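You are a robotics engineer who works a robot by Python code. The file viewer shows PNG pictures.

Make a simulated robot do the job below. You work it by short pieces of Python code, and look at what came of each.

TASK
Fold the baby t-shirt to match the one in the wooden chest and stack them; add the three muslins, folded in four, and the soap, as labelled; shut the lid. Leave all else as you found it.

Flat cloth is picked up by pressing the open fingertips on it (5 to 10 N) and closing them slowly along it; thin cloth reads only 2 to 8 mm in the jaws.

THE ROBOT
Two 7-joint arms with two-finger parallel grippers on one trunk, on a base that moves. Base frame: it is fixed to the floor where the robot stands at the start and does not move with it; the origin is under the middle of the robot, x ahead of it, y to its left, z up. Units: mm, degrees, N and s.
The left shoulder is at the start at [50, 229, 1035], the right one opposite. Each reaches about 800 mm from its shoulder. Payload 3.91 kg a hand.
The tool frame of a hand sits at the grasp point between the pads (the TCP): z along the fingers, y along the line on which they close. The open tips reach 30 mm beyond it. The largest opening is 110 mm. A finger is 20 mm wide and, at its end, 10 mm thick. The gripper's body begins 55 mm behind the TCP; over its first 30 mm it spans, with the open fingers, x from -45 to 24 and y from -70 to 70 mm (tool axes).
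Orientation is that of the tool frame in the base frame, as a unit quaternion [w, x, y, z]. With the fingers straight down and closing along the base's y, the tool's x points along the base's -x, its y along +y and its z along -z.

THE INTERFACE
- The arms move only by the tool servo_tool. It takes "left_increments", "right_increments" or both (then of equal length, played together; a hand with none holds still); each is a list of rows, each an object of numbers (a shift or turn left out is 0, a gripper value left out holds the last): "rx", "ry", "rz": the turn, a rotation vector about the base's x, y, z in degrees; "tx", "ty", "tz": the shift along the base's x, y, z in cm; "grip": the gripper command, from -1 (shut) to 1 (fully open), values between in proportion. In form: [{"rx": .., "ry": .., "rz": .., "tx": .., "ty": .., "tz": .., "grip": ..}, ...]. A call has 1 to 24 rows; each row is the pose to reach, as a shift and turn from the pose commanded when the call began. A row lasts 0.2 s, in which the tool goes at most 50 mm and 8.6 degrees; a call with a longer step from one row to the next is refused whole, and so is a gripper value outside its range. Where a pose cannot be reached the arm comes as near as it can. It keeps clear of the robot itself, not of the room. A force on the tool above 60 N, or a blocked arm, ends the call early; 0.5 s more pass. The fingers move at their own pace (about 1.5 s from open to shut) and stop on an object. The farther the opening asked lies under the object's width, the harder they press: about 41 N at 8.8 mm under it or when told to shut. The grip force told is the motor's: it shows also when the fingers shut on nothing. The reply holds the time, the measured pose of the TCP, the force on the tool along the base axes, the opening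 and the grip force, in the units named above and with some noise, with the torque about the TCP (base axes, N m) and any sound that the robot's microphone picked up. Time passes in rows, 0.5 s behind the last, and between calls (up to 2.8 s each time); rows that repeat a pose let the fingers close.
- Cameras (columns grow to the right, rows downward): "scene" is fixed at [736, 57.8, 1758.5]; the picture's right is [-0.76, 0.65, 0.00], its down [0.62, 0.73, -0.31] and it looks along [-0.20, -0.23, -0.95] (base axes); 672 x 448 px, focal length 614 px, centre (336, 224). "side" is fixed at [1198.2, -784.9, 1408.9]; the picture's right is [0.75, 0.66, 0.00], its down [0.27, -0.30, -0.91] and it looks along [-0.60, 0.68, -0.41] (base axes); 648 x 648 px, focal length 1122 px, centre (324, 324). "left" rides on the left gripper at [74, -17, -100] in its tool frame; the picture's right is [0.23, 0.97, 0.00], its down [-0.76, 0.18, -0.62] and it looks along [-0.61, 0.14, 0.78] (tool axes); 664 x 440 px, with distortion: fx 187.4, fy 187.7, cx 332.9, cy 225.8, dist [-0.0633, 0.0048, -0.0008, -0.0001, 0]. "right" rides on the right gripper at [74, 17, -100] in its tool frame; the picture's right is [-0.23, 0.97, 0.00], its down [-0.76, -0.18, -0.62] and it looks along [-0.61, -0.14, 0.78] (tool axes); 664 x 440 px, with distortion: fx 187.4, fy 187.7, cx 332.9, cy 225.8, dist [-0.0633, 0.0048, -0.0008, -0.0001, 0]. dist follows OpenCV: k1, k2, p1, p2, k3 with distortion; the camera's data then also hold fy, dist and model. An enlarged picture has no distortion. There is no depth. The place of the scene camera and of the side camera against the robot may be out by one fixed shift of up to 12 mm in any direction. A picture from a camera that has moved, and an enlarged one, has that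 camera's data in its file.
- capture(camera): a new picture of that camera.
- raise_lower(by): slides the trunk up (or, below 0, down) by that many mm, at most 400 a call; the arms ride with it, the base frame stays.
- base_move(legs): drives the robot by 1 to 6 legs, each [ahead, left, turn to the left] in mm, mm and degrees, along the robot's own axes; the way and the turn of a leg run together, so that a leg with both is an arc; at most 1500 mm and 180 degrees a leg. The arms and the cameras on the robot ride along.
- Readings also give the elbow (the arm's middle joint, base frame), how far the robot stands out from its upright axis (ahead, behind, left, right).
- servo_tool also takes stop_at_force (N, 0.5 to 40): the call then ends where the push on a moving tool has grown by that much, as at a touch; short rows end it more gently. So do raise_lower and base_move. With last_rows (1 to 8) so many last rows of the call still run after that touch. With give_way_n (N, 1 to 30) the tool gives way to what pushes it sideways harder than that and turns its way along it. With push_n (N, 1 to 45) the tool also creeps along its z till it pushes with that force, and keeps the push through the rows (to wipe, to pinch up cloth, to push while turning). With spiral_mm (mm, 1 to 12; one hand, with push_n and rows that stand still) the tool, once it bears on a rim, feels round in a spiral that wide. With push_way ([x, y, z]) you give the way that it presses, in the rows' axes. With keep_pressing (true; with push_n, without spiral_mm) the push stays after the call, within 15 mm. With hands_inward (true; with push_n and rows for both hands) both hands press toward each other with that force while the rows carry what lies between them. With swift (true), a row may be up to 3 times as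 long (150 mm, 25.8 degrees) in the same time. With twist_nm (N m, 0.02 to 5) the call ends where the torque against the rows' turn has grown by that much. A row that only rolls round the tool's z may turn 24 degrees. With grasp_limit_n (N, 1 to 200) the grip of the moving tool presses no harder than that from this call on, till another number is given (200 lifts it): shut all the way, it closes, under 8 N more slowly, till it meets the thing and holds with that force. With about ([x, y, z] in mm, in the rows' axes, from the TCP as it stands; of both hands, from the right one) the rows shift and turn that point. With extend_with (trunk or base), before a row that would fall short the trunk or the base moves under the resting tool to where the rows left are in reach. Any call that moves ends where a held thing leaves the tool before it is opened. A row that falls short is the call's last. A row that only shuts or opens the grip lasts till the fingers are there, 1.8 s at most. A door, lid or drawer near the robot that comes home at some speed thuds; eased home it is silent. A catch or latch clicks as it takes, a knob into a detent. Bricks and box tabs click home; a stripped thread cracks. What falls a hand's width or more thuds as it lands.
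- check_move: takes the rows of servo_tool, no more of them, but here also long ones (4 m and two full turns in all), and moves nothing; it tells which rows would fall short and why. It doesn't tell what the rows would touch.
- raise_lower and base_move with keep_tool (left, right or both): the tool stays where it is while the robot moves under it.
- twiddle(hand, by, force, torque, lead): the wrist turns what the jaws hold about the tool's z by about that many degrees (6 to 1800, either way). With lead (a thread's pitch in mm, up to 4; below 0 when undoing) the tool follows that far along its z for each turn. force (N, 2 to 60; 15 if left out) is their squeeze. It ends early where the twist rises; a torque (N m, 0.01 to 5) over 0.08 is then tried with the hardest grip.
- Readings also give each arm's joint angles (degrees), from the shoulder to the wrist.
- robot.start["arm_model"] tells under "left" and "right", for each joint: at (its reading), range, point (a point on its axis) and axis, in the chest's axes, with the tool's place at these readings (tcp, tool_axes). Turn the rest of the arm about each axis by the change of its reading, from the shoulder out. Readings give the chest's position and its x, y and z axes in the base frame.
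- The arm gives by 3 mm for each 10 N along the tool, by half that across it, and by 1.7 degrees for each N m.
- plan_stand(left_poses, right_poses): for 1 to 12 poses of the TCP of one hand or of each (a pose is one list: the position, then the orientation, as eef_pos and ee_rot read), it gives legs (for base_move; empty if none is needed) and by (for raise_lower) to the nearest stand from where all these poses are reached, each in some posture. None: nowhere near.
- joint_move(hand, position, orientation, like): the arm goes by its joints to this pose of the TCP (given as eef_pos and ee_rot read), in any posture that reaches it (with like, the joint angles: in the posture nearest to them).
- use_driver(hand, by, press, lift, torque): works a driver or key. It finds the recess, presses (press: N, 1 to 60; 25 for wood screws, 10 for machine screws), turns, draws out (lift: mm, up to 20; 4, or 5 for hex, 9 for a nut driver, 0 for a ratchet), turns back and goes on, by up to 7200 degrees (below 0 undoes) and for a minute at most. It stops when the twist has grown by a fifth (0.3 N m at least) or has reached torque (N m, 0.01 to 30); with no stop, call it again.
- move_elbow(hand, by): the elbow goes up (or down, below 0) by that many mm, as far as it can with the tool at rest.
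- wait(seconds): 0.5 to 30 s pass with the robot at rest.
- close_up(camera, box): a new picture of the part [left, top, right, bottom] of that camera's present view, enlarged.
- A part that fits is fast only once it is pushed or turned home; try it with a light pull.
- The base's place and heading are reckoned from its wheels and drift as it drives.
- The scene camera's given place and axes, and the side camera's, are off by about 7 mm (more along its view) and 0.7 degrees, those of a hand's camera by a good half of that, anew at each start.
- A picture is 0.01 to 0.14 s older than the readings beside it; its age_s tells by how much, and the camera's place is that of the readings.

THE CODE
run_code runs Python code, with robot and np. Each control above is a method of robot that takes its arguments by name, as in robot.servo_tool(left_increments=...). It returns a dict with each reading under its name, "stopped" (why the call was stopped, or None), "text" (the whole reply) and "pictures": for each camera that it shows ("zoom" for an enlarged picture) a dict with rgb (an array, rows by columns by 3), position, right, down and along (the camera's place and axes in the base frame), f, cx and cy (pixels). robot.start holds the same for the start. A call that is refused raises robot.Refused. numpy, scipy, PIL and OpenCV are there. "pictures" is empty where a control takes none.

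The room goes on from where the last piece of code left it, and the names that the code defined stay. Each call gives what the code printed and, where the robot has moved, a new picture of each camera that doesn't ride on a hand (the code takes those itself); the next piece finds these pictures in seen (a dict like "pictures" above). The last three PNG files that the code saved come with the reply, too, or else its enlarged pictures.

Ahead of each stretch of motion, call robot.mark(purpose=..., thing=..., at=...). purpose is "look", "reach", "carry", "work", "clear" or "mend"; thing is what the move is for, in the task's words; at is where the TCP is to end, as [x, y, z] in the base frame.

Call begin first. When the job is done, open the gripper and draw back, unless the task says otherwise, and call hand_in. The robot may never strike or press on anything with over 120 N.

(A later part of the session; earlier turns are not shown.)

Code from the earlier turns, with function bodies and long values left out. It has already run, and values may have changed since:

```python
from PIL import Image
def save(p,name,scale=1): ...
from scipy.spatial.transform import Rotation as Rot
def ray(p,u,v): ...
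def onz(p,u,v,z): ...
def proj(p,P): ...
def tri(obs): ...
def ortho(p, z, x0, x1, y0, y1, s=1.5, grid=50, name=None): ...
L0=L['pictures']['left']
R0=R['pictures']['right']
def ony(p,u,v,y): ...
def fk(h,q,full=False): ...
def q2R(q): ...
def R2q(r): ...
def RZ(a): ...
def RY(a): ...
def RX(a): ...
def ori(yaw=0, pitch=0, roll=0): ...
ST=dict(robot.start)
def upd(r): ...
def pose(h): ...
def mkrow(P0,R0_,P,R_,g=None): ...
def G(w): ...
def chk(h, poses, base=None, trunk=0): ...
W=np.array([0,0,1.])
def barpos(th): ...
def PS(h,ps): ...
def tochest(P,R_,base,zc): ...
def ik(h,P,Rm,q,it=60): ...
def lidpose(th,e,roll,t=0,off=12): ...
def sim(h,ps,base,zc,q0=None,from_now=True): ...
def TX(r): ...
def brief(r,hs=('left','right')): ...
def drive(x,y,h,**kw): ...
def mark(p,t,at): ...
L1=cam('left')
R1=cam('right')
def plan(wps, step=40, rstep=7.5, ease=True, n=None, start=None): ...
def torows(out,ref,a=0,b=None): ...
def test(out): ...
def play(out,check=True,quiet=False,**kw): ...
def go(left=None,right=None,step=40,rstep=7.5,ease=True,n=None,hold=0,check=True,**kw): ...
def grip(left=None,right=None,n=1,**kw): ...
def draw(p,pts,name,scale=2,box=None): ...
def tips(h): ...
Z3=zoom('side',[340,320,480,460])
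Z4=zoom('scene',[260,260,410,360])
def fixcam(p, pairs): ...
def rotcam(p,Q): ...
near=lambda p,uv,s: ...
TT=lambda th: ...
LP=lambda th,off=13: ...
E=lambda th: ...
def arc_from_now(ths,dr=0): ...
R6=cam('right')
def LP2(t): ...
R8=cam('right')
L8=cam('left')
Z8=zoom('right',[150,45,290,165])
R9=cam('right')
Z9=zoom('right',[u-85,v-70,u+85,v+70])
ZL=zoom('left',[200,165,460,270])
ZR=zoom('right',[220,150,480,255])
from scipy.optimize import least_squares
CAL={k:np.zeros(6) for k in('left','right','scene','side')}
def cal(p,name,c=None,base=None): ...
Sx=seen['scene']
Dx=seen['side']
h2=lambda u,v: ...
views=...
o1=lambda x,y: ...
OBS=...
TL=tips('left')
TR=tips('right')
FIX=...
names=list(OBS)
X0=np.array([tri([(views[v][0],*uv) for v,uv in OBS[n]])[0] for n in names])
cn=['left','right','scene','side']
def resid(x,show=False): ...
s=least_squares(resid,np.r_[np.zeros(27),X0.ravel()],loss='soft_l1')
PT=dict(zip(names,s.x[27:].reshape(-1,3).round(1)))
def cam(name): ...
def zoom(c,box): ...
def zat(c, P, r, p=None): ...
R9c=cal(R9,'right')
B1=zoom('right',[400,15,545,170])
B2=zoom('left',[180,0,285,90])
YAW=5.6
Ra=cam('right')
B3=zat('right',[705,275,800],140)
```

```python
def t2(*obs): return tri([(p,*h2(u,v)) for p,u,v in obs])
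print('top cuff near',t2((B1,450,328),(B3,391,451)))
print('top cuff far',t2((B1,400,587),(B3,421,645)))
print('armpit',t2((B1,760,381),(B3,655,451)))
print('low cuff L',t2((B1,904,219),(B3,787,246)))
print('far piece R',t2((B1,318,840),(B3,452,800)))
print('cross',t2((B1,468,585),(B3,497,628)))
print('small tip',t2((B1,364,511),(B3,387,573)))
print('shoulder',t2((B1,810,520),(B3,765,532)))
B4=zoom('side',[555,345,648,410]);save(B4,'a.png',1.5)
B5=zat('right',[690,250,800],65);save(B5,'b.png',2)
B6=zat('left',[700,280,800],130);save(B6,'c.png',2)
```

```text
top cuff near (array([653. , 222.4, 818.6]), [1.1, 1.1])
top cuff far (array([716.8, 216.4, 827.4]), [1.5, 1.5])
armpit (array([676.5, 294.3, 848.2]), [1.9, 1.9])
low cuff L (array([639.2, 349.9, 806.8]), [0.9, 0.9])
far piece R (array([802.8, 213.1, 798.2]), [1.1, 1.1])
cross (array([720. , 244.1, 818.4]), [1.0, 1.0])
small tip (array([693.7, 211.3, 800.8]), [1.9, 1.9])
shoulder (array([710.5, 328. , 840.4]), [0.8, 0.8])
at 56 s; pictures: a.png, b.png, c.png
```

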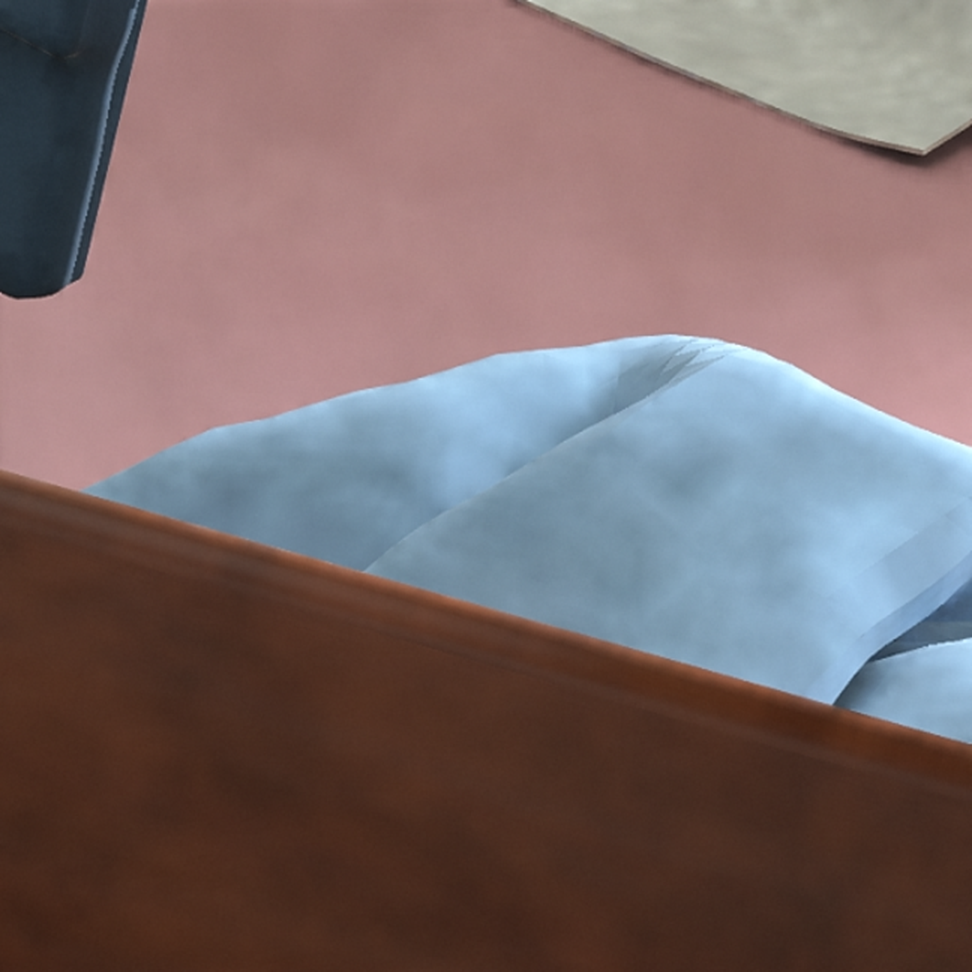

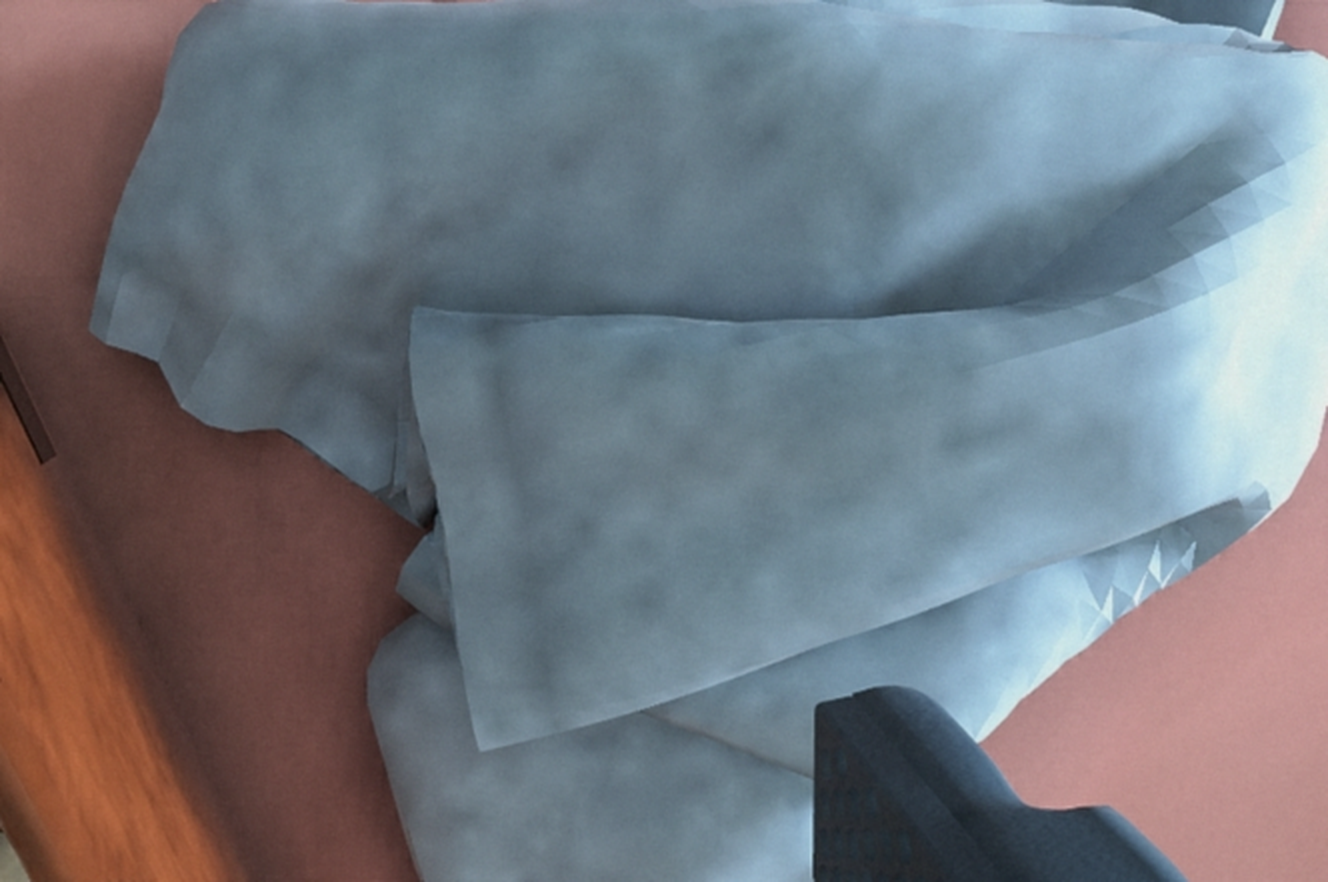

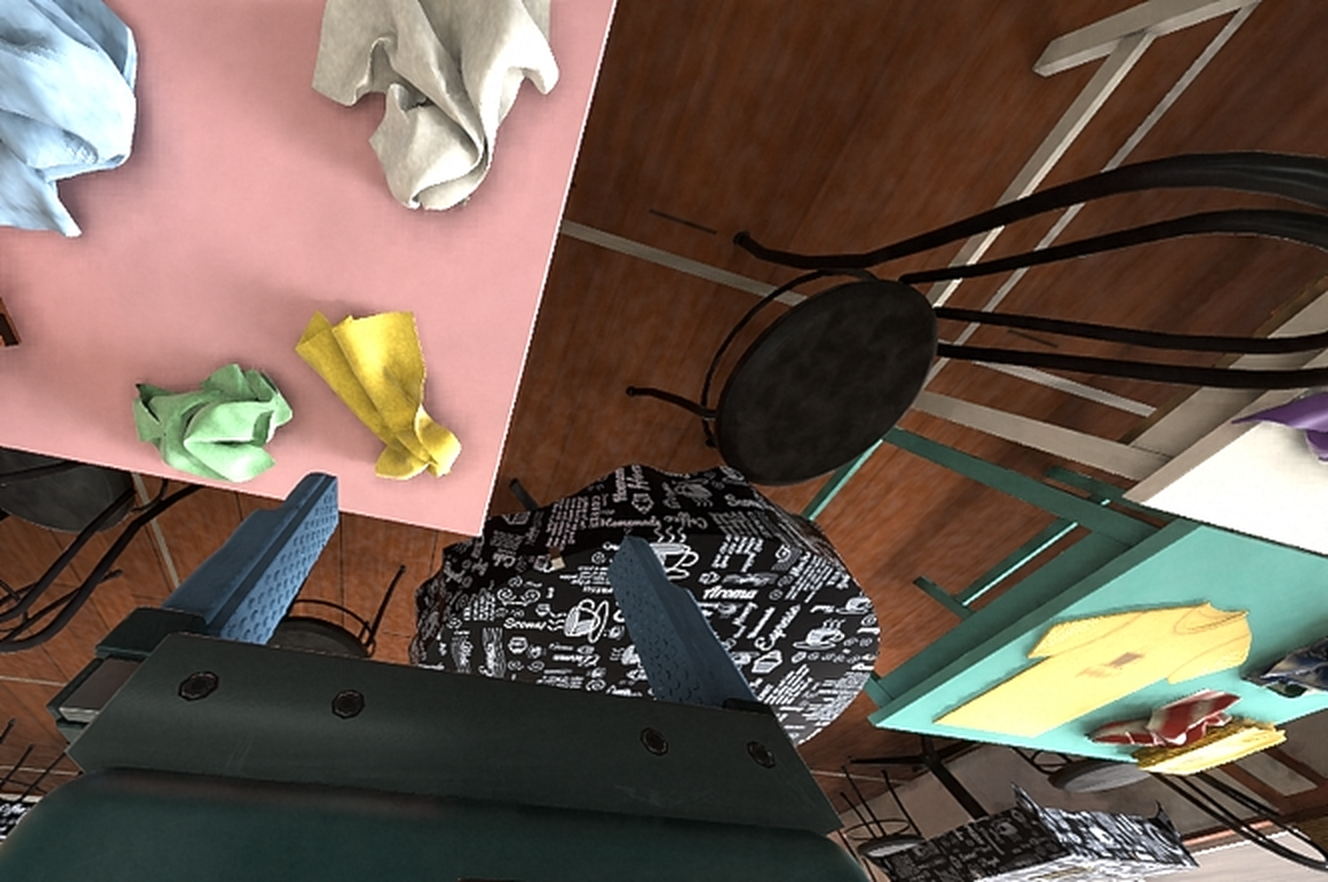

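```python
mark('reach','sleeve of the baby t-shirt',[686,243,838])
go(right=[([692,235,930],ori(5,0,-45),95),([686,245,895],ori(5,0,-90),95)],step=30)
B7=zat('right',[686,245,810],90);save(B7,'a.png',2)
```

```text
t=58.4 stopped=None base=[261.6, 388.9, 4.8] chestz=1174
  right pos=[686.6, 245.0, 894.4] w=95.5 gf=0.1 F=[0.2, -0.1, 0.1] q=[77, 48, -92, 113, -102, 83, -24]
  right joints allow a turn about the tool's z of: [200.0, -150.0]
at 58 s; pictures: scene, side, a.png
```

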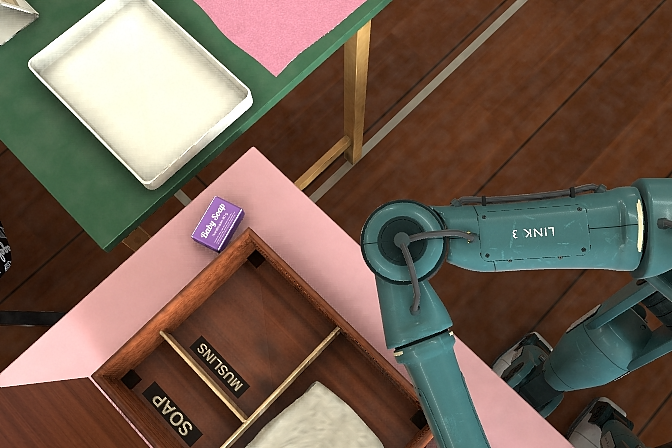

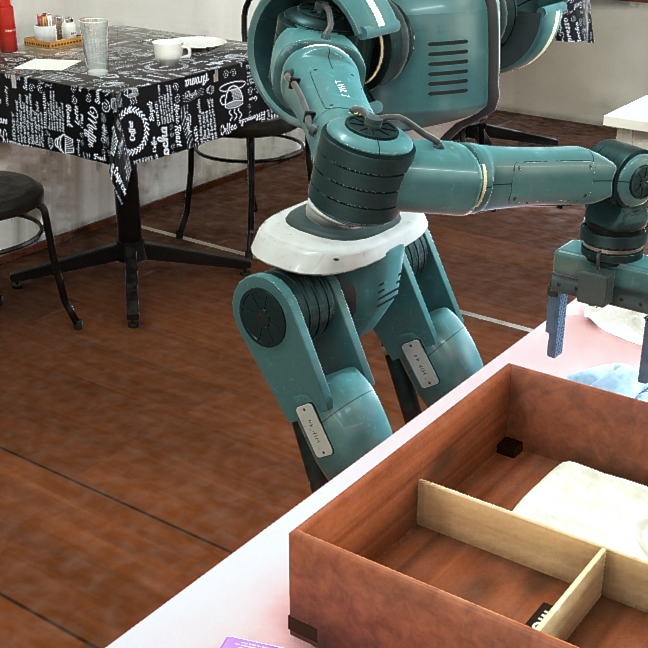

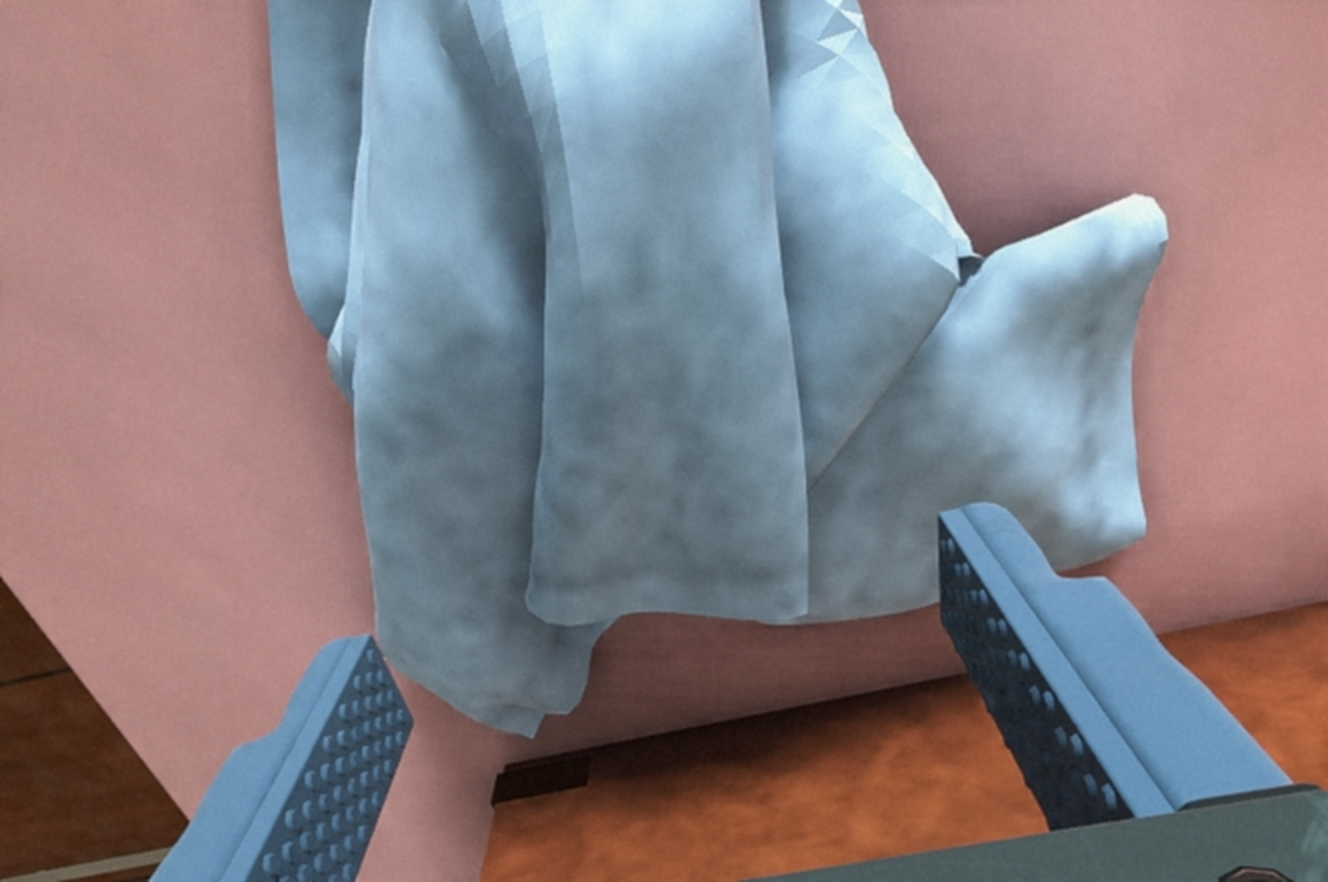

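```python
print('top cuff near',t2((B7,532,612),(B3,391,451)))
print('top cuff far',t2((B7,806,613),(B3,421,645)))
print('cross',t2((B7,806,490),(B3,497,628)))
print('far piece R',t2((B7,1145,538),(B3,452,800)))
print('hem tip',t2((B7,533,736),(B3,251,460)))
print('chest foot',t2((B7,494,803),(B3,187,435)),t2((B7,590,757),(B3,232,517)))
```

```text
top cuff near (array([652. , 222.6, 808.8]), [0.5, 0.5])
top cuff far (array([717.6, 216.2, 816. ]), [1.5, 1.5])
cross (array([719.1, 245.6, 817. ]), [2.2, 2.2])
far piece R (array([803.4, 212.5, 793.5]), [1.0, 1.0])
hem tip (array([638.6, 172.6, 789.5]), [0.7, 0.7])
chest foot (array([623.6, 154.7, 797. ]), [1.3, 1.3]) (array([653.6, 157.4, 783.6]), [1.9, 1.9])
at 58 s; pictures: none, as the robot has not moved
```

```python
go(right=[([688,238,835],ori(2,0,-90),82)],step=20)
grip(right=0)
mark('work','baby t-shirt',[690,330,1300])
go(right=[([688,250,900],None),([688,290,990],None)],step=30)
B8=cam('right');save(B8,'a.png',2)
save(cam('left'),'b.png',2)
```

```text
t=59.6 stopped=None base=[261.6, 388.9, 4.8] chestz=1174
  right pos=[687.3, 238.1, 835.0] w=81.5 gf=0.1 F=[0.2, -0.2, 0.1] q=[71, 47, -94, 109, -109, 77, -23]
  right joints allow a turn about the tool's z of: [200.0, -150.0]
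t=61.7 stopped=None base=[261.6, 388.9, 4.8] chestz=1174
  right pos=[687.4, 238.3, 835.2] w=7.3 gf=32.7 F=[0.2, -0.1, 0.2] q=[71, 47, -94, 109, -109, 77, -23]
  right joints allow a turn about the tool's z of: [200.0, -150.0]
t=63.6 stopped=None base=[261.6, 388.9, 4.8] chestz=1174
  right pos=[688.0, 290.3, 990.2] w=7.3 gf=33.0 F=[0.2, -0.2, -0.3] q=[87, 40, -85, 112, -92, 94, -15]
  right joints allow a turn about the tool's z of: [180.0, -150.0]
at 64 s; pictures: scene, side, a.png, b.png
```

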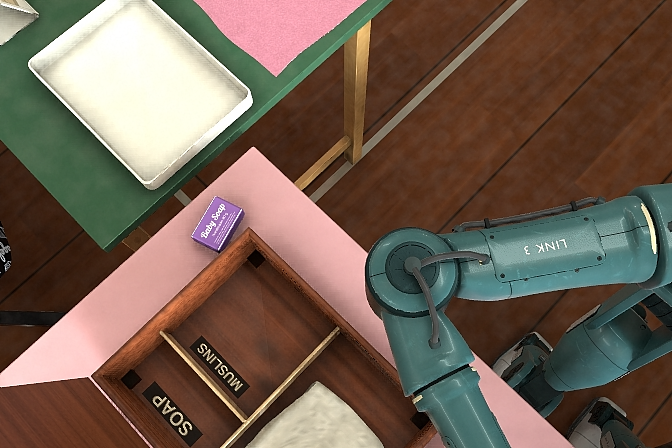

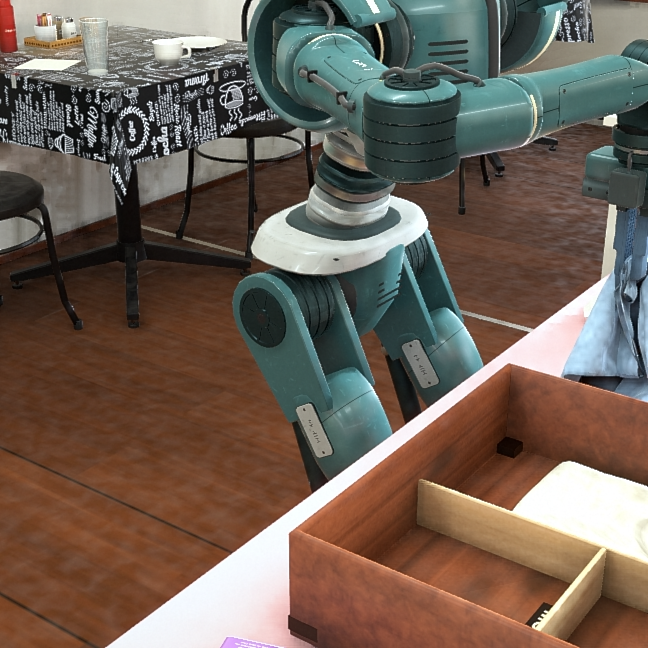

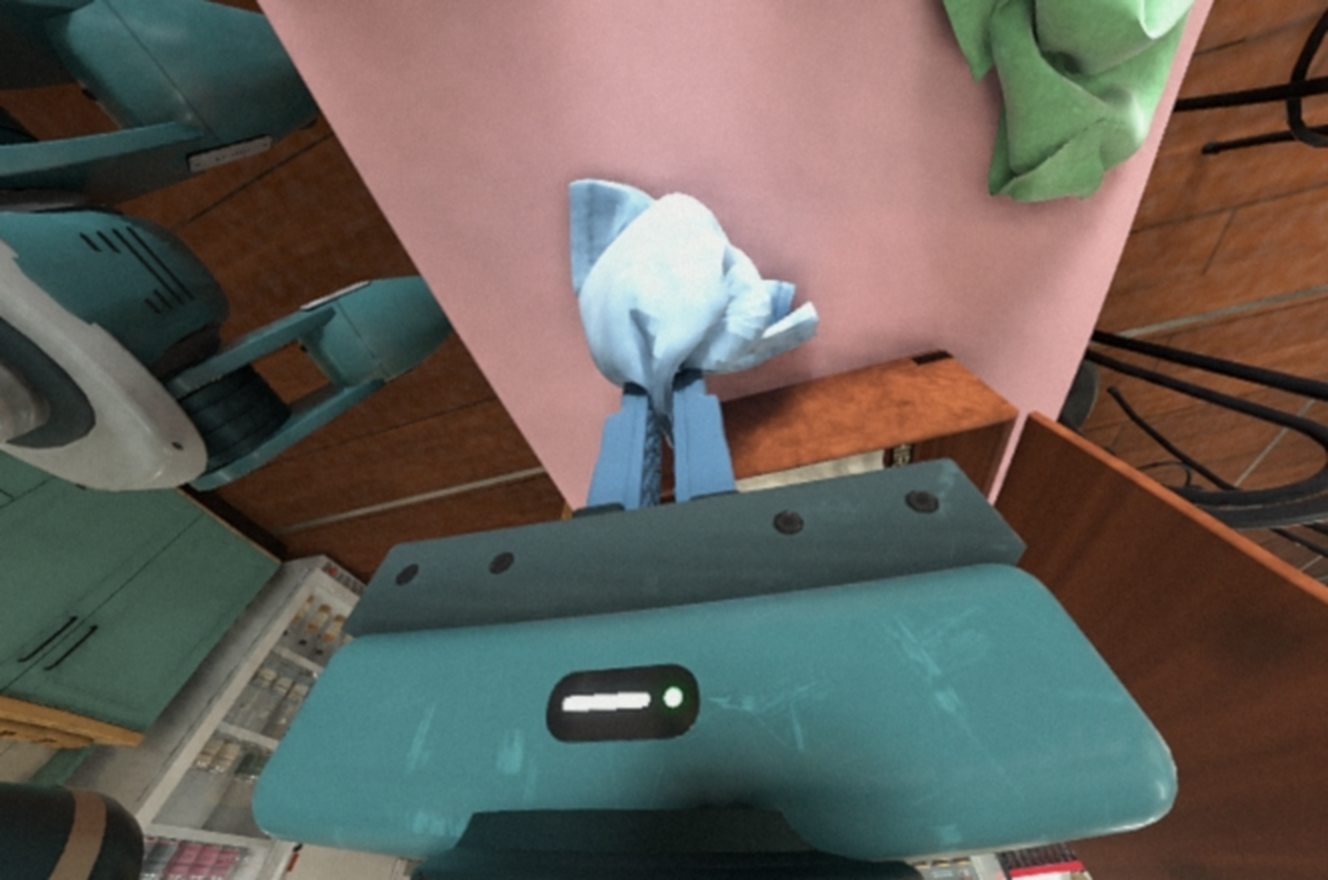

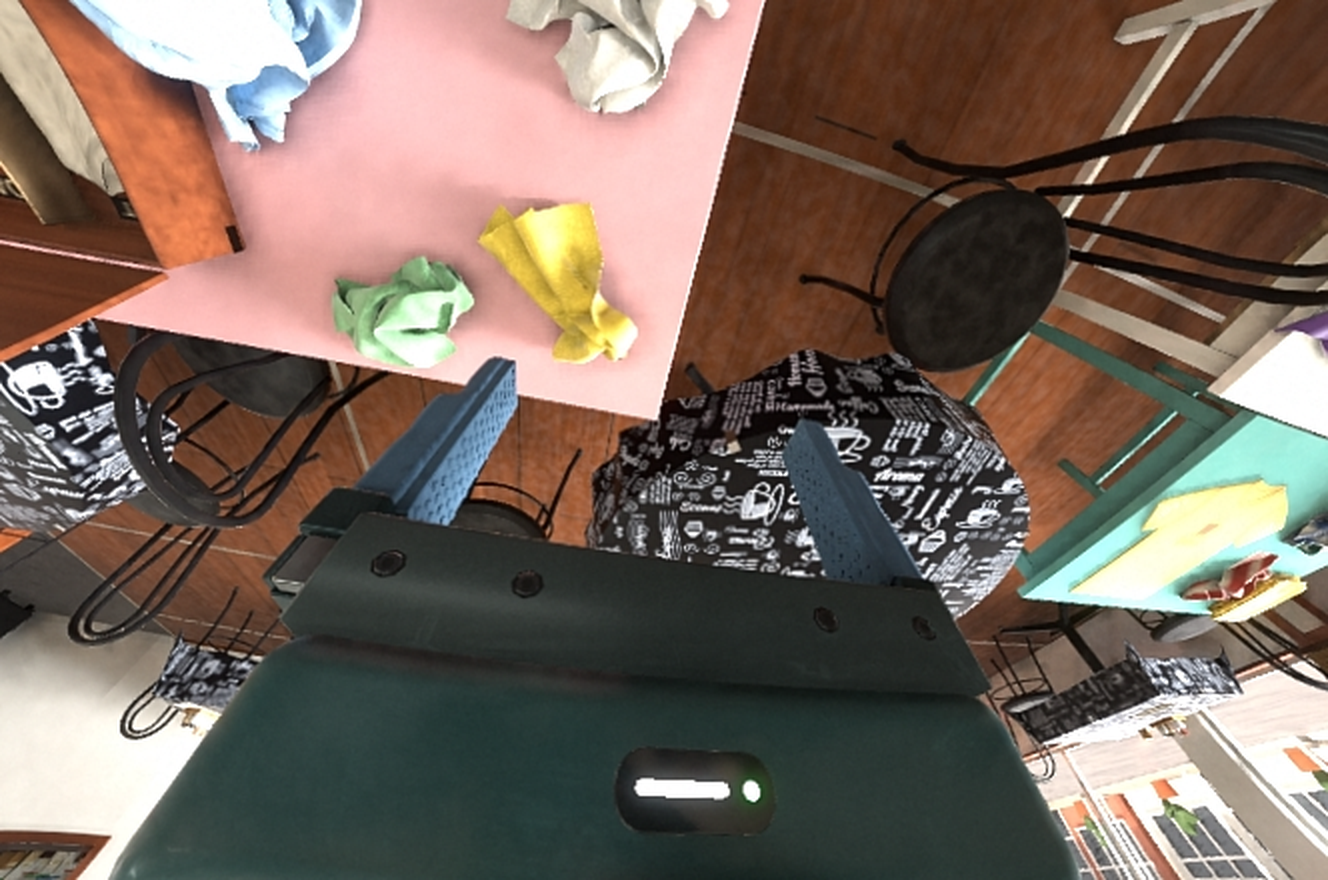

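```python
o=plan({'right':[([660,270,1150],None),([635,250,1330],ori(5,25,-90))],'left':[([720,650,1120],ori(-35,25,0),80),([640,570,1010],ori(-85,68,0),60)]},step=35)
print(test(o))
play(o)
robot.wait(seconds=1)
La=cam('left');save(La,'a.png',2)
```

```text
every row is in reach
t=68.1 stopped=None base=[261.6, 388.9, 4.8] chestz=1174
  right pos=[634.5, 249.5, 1329.5] w=7.3 gf=32.7 F=[0.2, 0.1, 0.6] q=[142, 43, -85, 105, -64, 106, -24]
  left pos=[639.7, 570.6, 1009.8] w=60.1 gf=0.1 F=[-0.4, 0.3, -0.1] q=[84, 71, -101, 115, 154, -43, -88]
  left joints allow a turn about the tool's z of: [90.0, -260.0] | right joints allow a turn about the tool's z of: [200.0, -150.0]
at 70 s; pictures: scene, side, a.png
```

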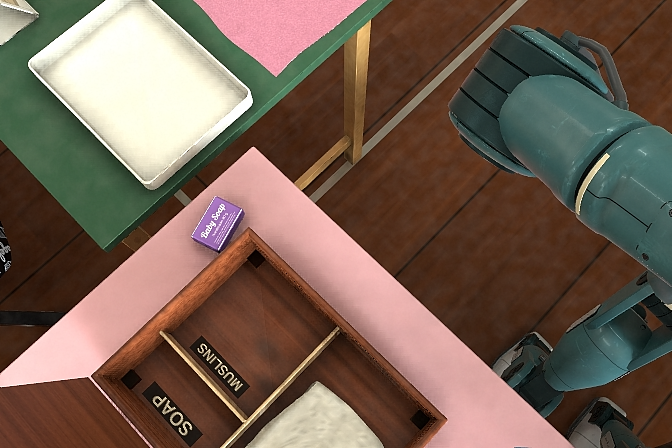

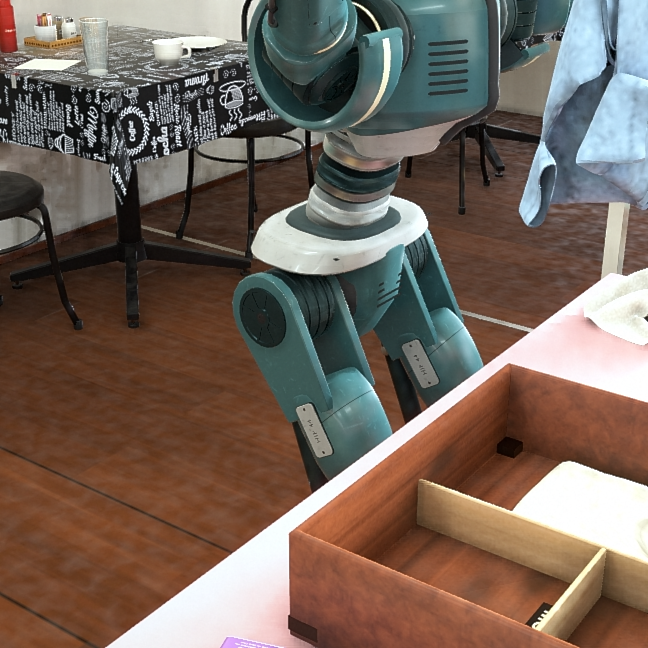

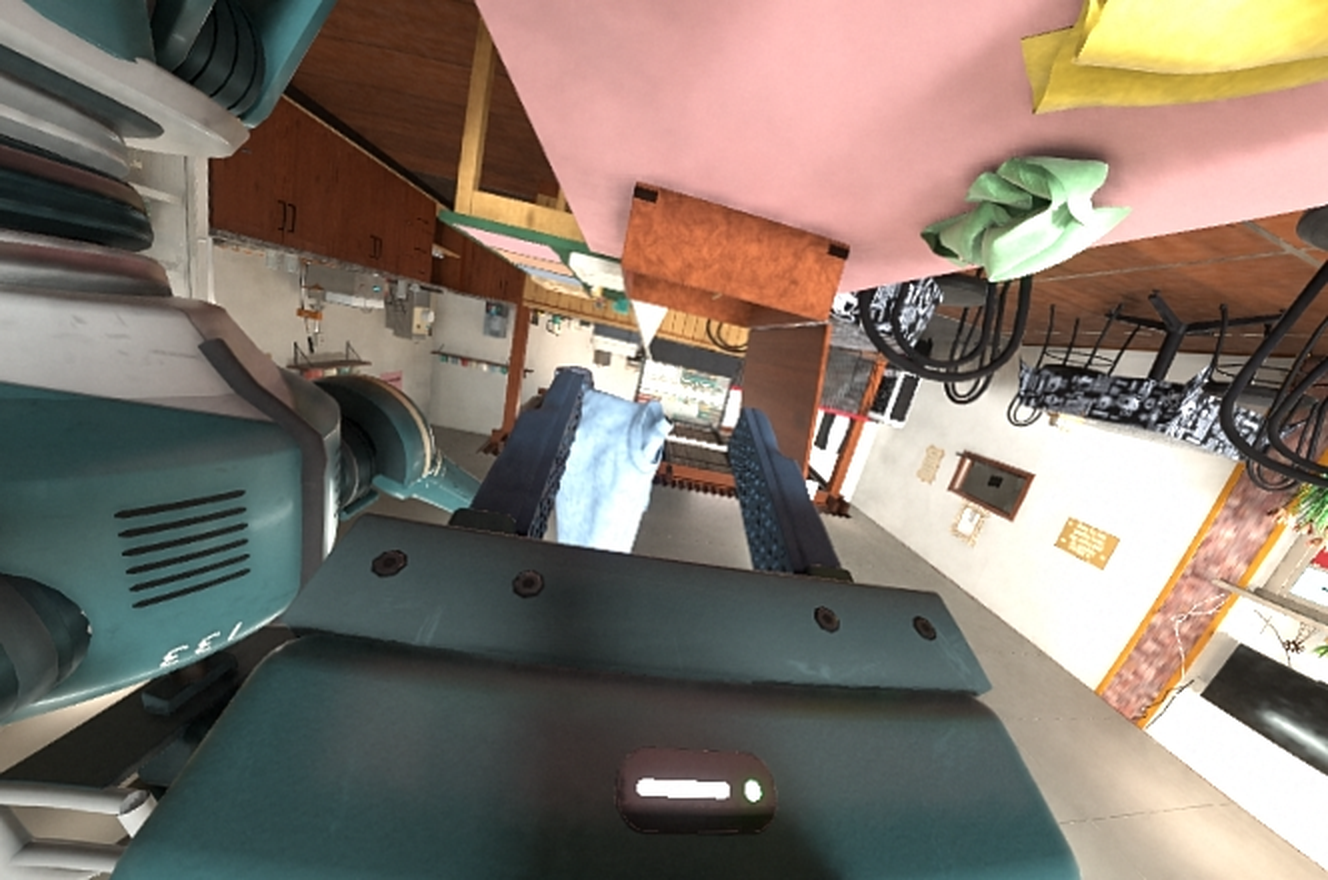

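```python
C1=zoom('side',[440,0,648,240]);save(C1,'a.png',1.5)
C2=zoom('left',[255,180,365,285])
Image.fromarray(np.ascontiguousarray(C2['rgb'][::-1,::-1])).resize((1328,880)).save('b.png')
C3=zoom('right',[240,110,440,270]);save(C3,'c.png',2)
```

```text
at 70 s; pictures: a.png, b.png, c.png
```

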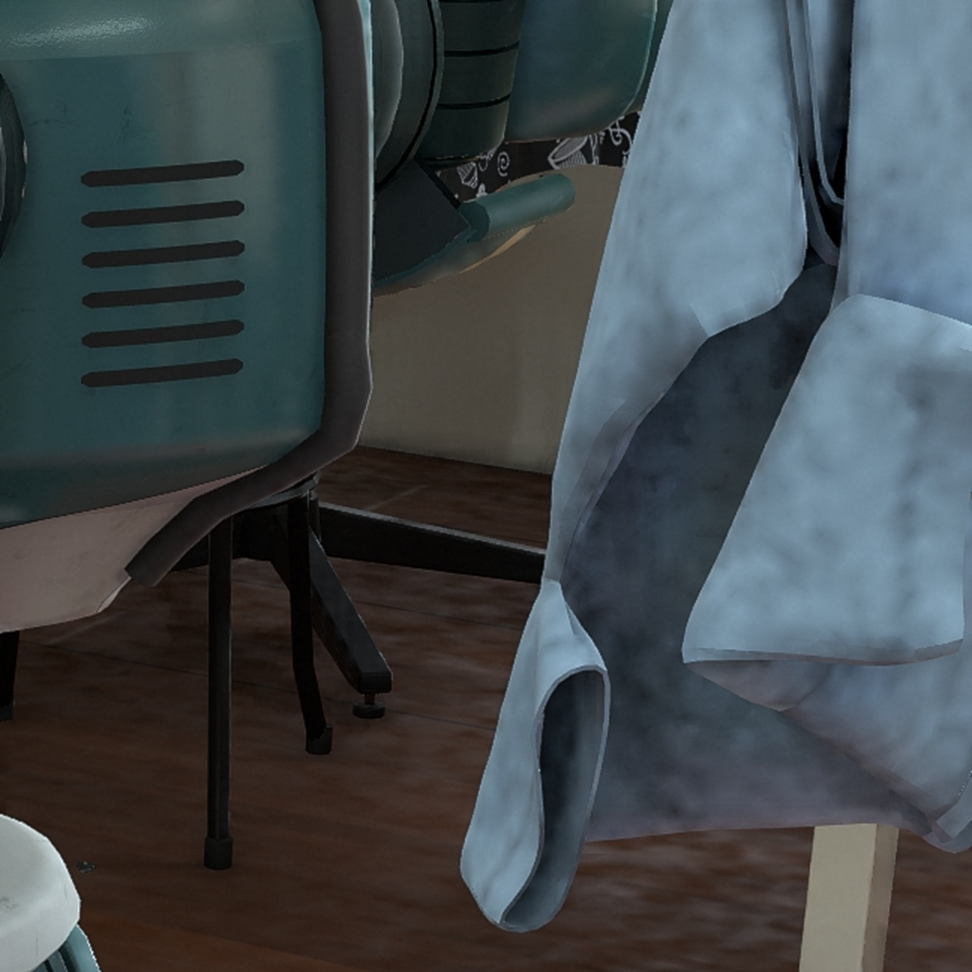

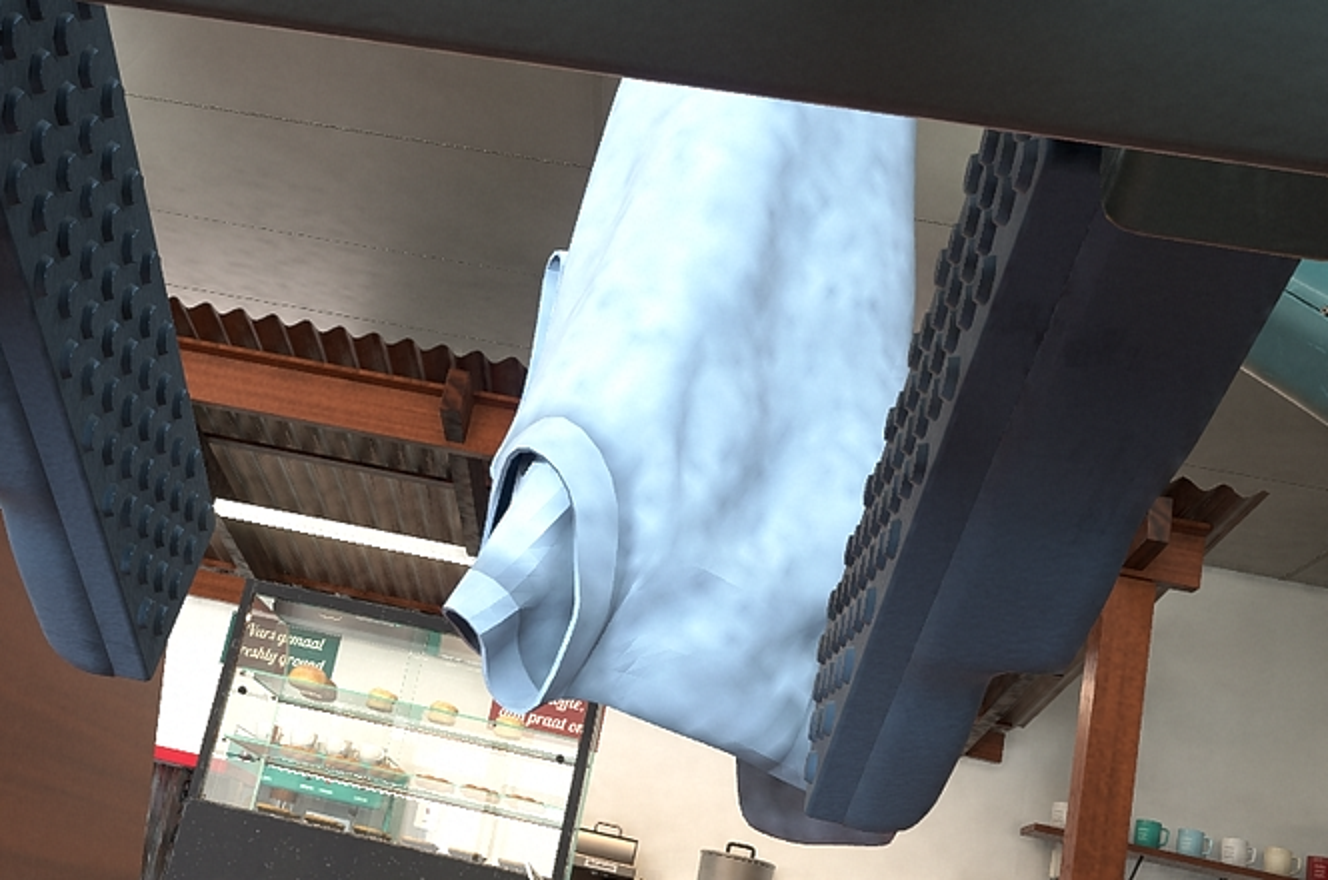

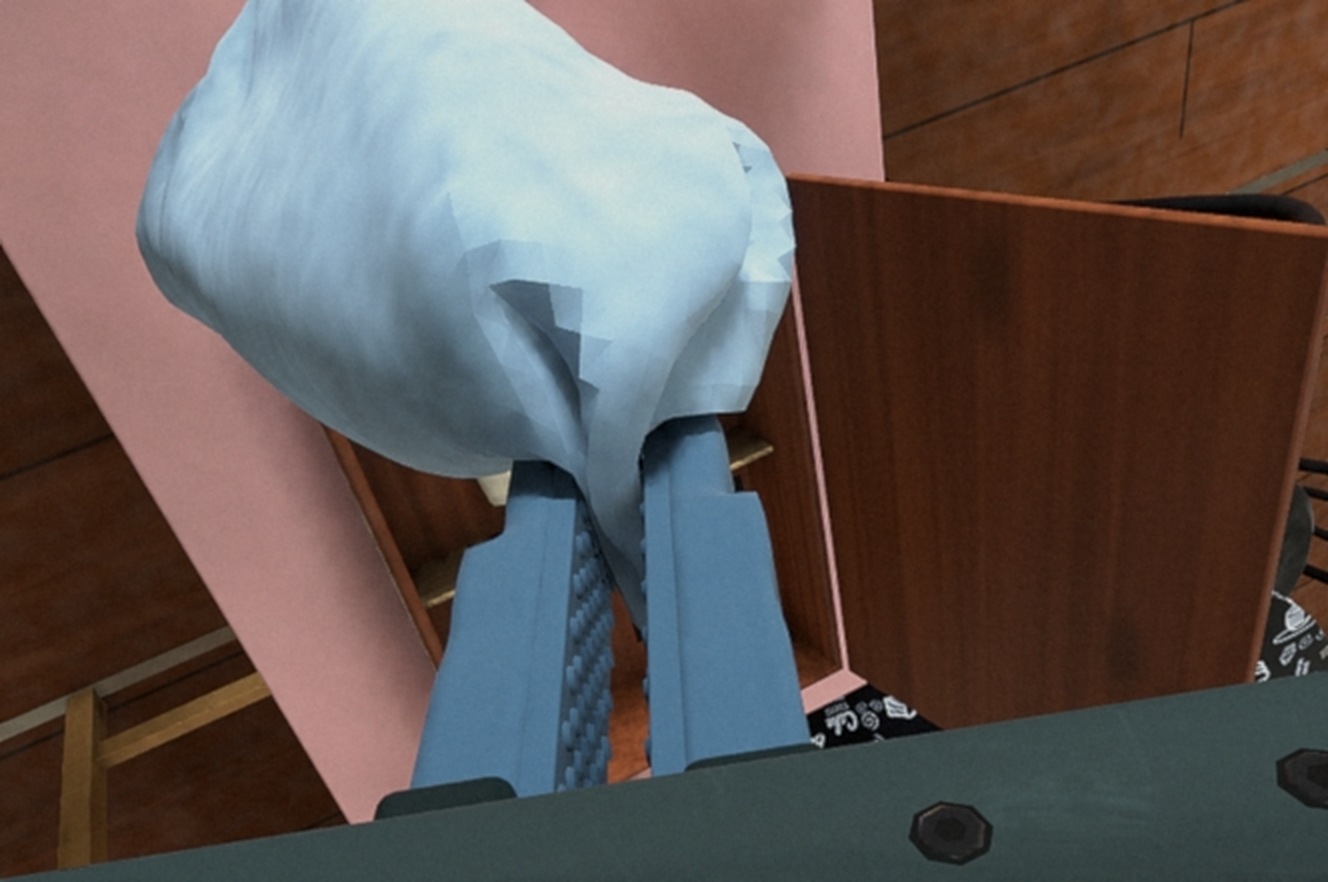

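```python
def fl(u,v,s=2,Wd=664,H=441): return Wd-1-((u+.5)/s-.5),H-1-((v+.5)/s-.5)
def curve_match(p,uv,q,poly):
    # point seen at uv in p that lies on the polyline poly in q
    best=None;poly=np.array(poly,float)
    for i in range(len(poly)-1):
        for t in np.linspace(0,1,30):
            X,r=tri([(p,*uv),(q,*(poly[i]*(1-t)+poly[i+1]*t))])
            if best is None or r[0]<best[1]: best=(X,r[0])
    return best
print(C2['rgb'].shape)
poly=np.array([(440,848),(590,838),(895,825),(972,822)])/1.5
for uv in [(575,697),(650,720),(740,755),(805,785)]:
    print(uv,curve_match(C2,fl(*uv),C1,poly))
print('collar low',tri([(C2,*fl(525,712)),(C1,955/1.5,852/1.5)]))
print('sleeve A low',tri([(C2,*fl(850,843)),(C1,522/1.5,930/1.5)]))
C4=zoom('left',[255,150,305,215]);Image.fromarray(np.ascontiguousarray(C4['rgb'][::-1,::-1])).resize((1328,880)).save('b.png')
```

```text
(441, 664, 3)
(575, 697) (array([ 661.7,  344. , 1025.5]), 0.0)
(650, 720) (array([ 646.6,  321. , 1026.8]), 0.0)
(740, 755) (array([ 625.3,  307.5, 1024.3]), 0.1)
(805, 785) (array([ 609.3,  307.7, 1020.1]), 0.1)
collar low (array([ 671.2,  352.3, 1018.4]), [0.8, 0.8])
sleeve A low (array([ 596.9,  247.3, 1009.9]), [4.8, 4.8])
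at 70 s; pictures: b.png
```

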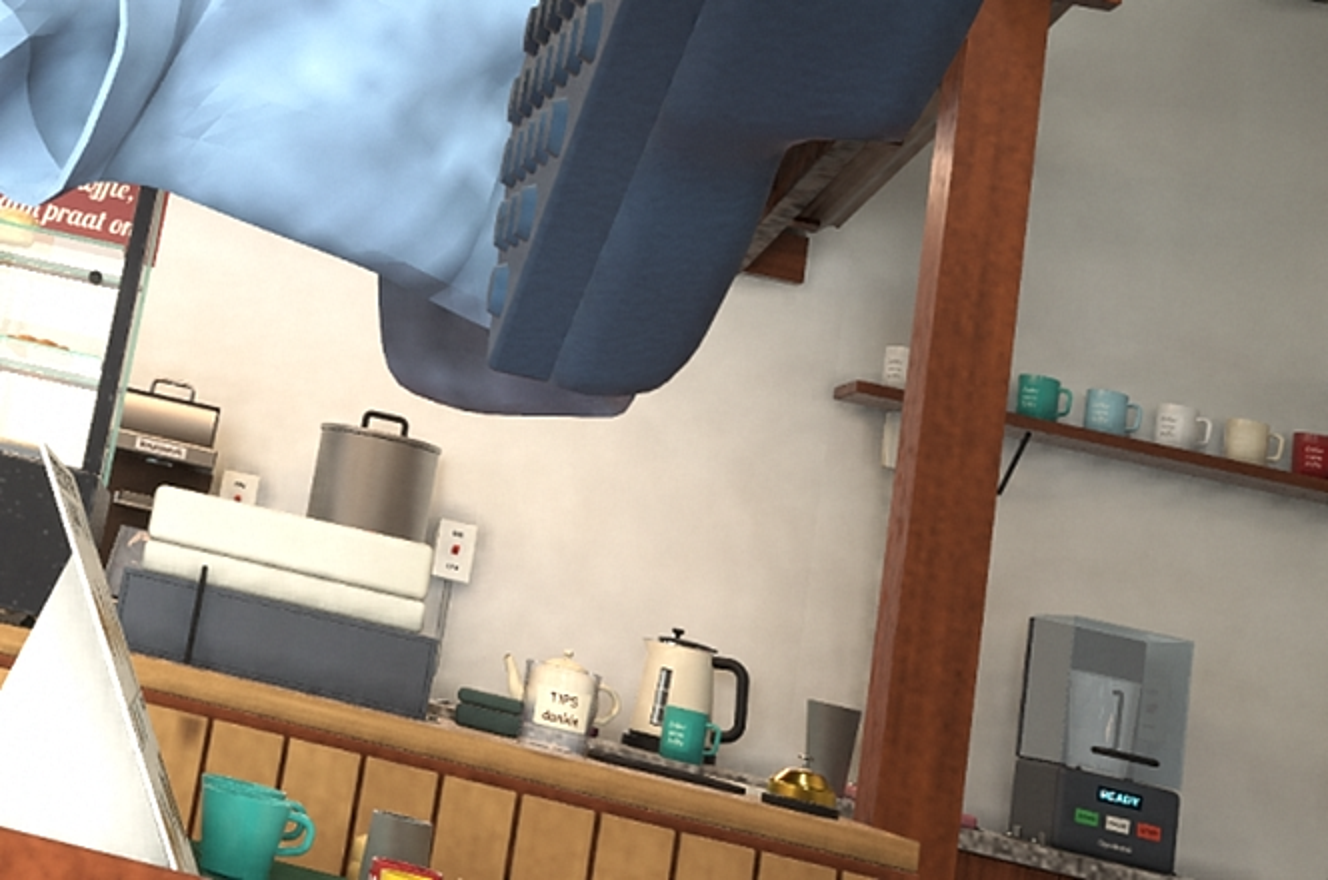

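```python
print([onz(C1,u/1.5,v/1.5,1022).round() for u,v in [(590,838),(700,832),(800,827),(895,825)]])
E0=np.array([614,298,1022.])
for pitch in (125,140):
 for roll in (90,-90):
  R_=ori(-46,pitch,roll);zt=R_.apply([0,0,1]);Pg=E0+25*W-30*zt
  ps=[([590,480,990],ori(-65,100,roll/2)),(Pg-70*zt,R_),(Pg,R_)]
  post=[([620,380,1100],ori(-46,80,roll)),([640,420,1200],ori(-46,20,roll)),([640,430,1220],ori(0,10,roll-46-67)),([640,430,1220],ori(0,10,roll-46-134))]
  print(pitch,roll,chk('left',ps).split('\n')[0],'|',chk('left',ps+post).split('\n')[0])
  o=sim('left',ps+post,ST['robot x, y, heading'],1174)
  print([(round(a),q.round().tolist()) for a,b,q in o[2:]])
```

```text
[array([ 596.,  285., 1022.]), array([ 616.,  309., 1022.]), array([ 635.,  332., 1022.]), array([ 654.,  351., 1022.])]
125 90 left hand would fall short: row 2, 3 (row 2: the arm would meet the robot's body; short by 32.0 mm and 12.0 degrees; another posture of the arm reaches the last pose; with extend_with the robot looks for a place from which the rows are in reach) | left hand would fall short: row 2, 3, 4 (row 2: the arm would meet the robot's body; short by 32.0 mm and 12.0 degrees; another posture of the arm reaches the last pose; with extend_with the robot looks for a place from which the rows are in reach)
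[(0, [-15.0, -5.0, -39.0, 112.0, 136.0, -26.0, -52.0]), (96, [83.0, 37.0, -95.0, 144.0, 164.0, 59.0, -6.0]), (808, [113.0, -23.0, -12.0, 144.0, 164.0, 115.0, -83.0]), (946, [128.0, -23.0, 12.0, 144.0, 163.0, 115.0, -172.0]), (744, [127.0, -23.0, 16.0, 3.0, 38.0, 115.0, -14.0])]
125 -90 left hand would fall short: row 2, 3 (row 2: the arm would meet the robot's body; short by 62.0 mm and 30.0 degrees; another posture of the arm reaches the last pose; with extend_with the robot looks for a place from which the rows are in reach) | left hand would fall short: row 2, 3, 4 (row 2: the arm would meet the robot's body; short by 62.0 mm and 30.0 degrees; another posture of the arm reaches the last pose; with extend_with the robot looks for a place from which the rows are in reach)
[(154, [-32.0, -23.0, -23.0, 113.0, 98.0, -52.0, -172.0]), (0, [1.0, -17.0, -29.0, 144.0, 17.0, -79.0, -112.0]), (0, [89.0, 12.0, -48.0, 107.0, 87.0, -115.0, -50.0]), (0, [109.0, 14.0, -67.0, 97.0, 102.0, -113.0, -120.0]), (52, [104.0, 12.0, -62.0, 96.0, 99.0, -115.0, -172.0])]
140 90 left hand would fall short: row 2, 3 (row 2: the arm would meet the robot's body; short by 40.0 mm and 16.0 degrees; another posture of the arm reaches the last pose; with extend_with the robot looks for a place from which the rows are in reach) | left hand would fall short: row 2, 3, 4 (row 2: the arm would meet the robot's body; short by 40.0 mm and 16.0 degrees; another posture of the arm reaches the last pose; with extend_with the robot looks for a place from which the rows are in reach)
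[(0, [-13.0, -13.0, -34.0, 98.0, 145.0, -50.0, -63.0]), (104, [79.0, 37.0, -91.0, 144.0, 164.0, 59.0, -10.0]), (730, [101.0, -23.0, -4.0, 144.0, 164.0, 115.0, -105.0]), (970, [132.0, -23.0, 14.0, 144.0, 164.0, 115.0, -172.0]), (739, [122.0, -23.0, 12.0, 19.0, 31.0, 114.0, -25.0])]
140 -90 left hand would fall short: row 2, 3 (row 2: the arm would meet the robot's body; short by 82.0 mm and 41.0 degrees; another posture of the arm reaches the last pose; with extend_with the robot looks for a place from which the rows are in reach) | left hand would fall short: row 2, 3, 4 (row 2: the arm would meet the robot's body; short by 82.0 mm and 41.0 degrees; another posture of the arm reaches the last pose; with extend_with the robot looks for a place from which the rows are in reach)
[(253, [-32.0, -23.0, -15.0, 103.0, 108.0, -68.0, -172.0]), (0, [2.0, -16.0, -29.0, 144.0, 17.0, -79.0, -111.0]), (0, [89.0, 12.0, -49.0, 107.0, 87.0, -115.0, -50.0]), (0, [109.0, 14.0, -67.0, 97.0, 102.0, -113.0, -120.0]), (52, [104.0, 12.0, -62.0, 96.0, 99.0, -115.0, -172.0])]
at 70 s; pictures: scene, side
```

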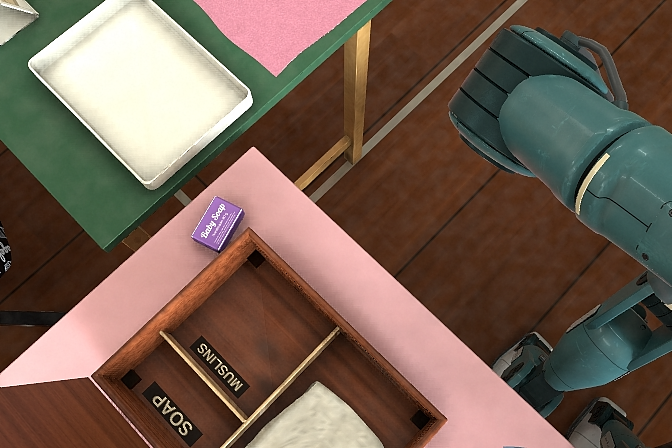

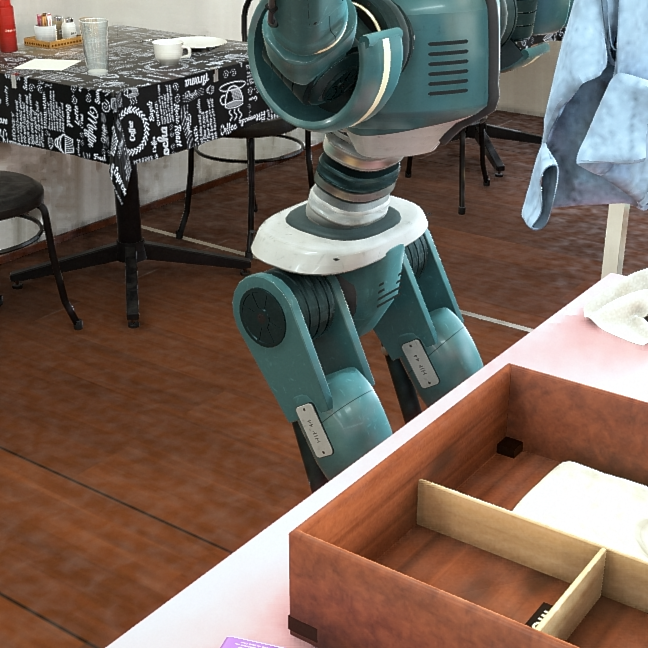

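```python
mark('work','baby t-shirt',[835,360,845])
o=plan({'right':[([590,290,1220],ori(5,15,-120)),([545,325,1110],ori(5,5,-142))],'left':[([620,600,1020],ori(-50,40,-20),50),([590,600,1020],ori(5,0,-80),45)]},step=28,rstep=7)
print(test(o))
play(o)
La=cam('left');save(La,'a.png',2)
```

```text
every row is in reach
t=73.4 stopped=None base=[261.6, 388.9, 4.8] chestz=1174
  right pos=[544.9, 325.2, 1110.0] w=7.3 gf=32.1 F=[0.1, -0.2, -0.1] q=[134, 34, -102, 133, -59, 77, 55]
  left pos=[589.9, 600.1, 1020.1] w=44.9 gf=0.0 F=[0.4, 0.0, -0.1] q=[115, 52, -110, 129, 102, -81, -6]
  left joints allow a turn about the tool's z of: [160.0, -180.0] | right joints allow a turn about the tool's z of: [140.0, -240.0]
at 74 s; pictures: scene, side, a.png
```

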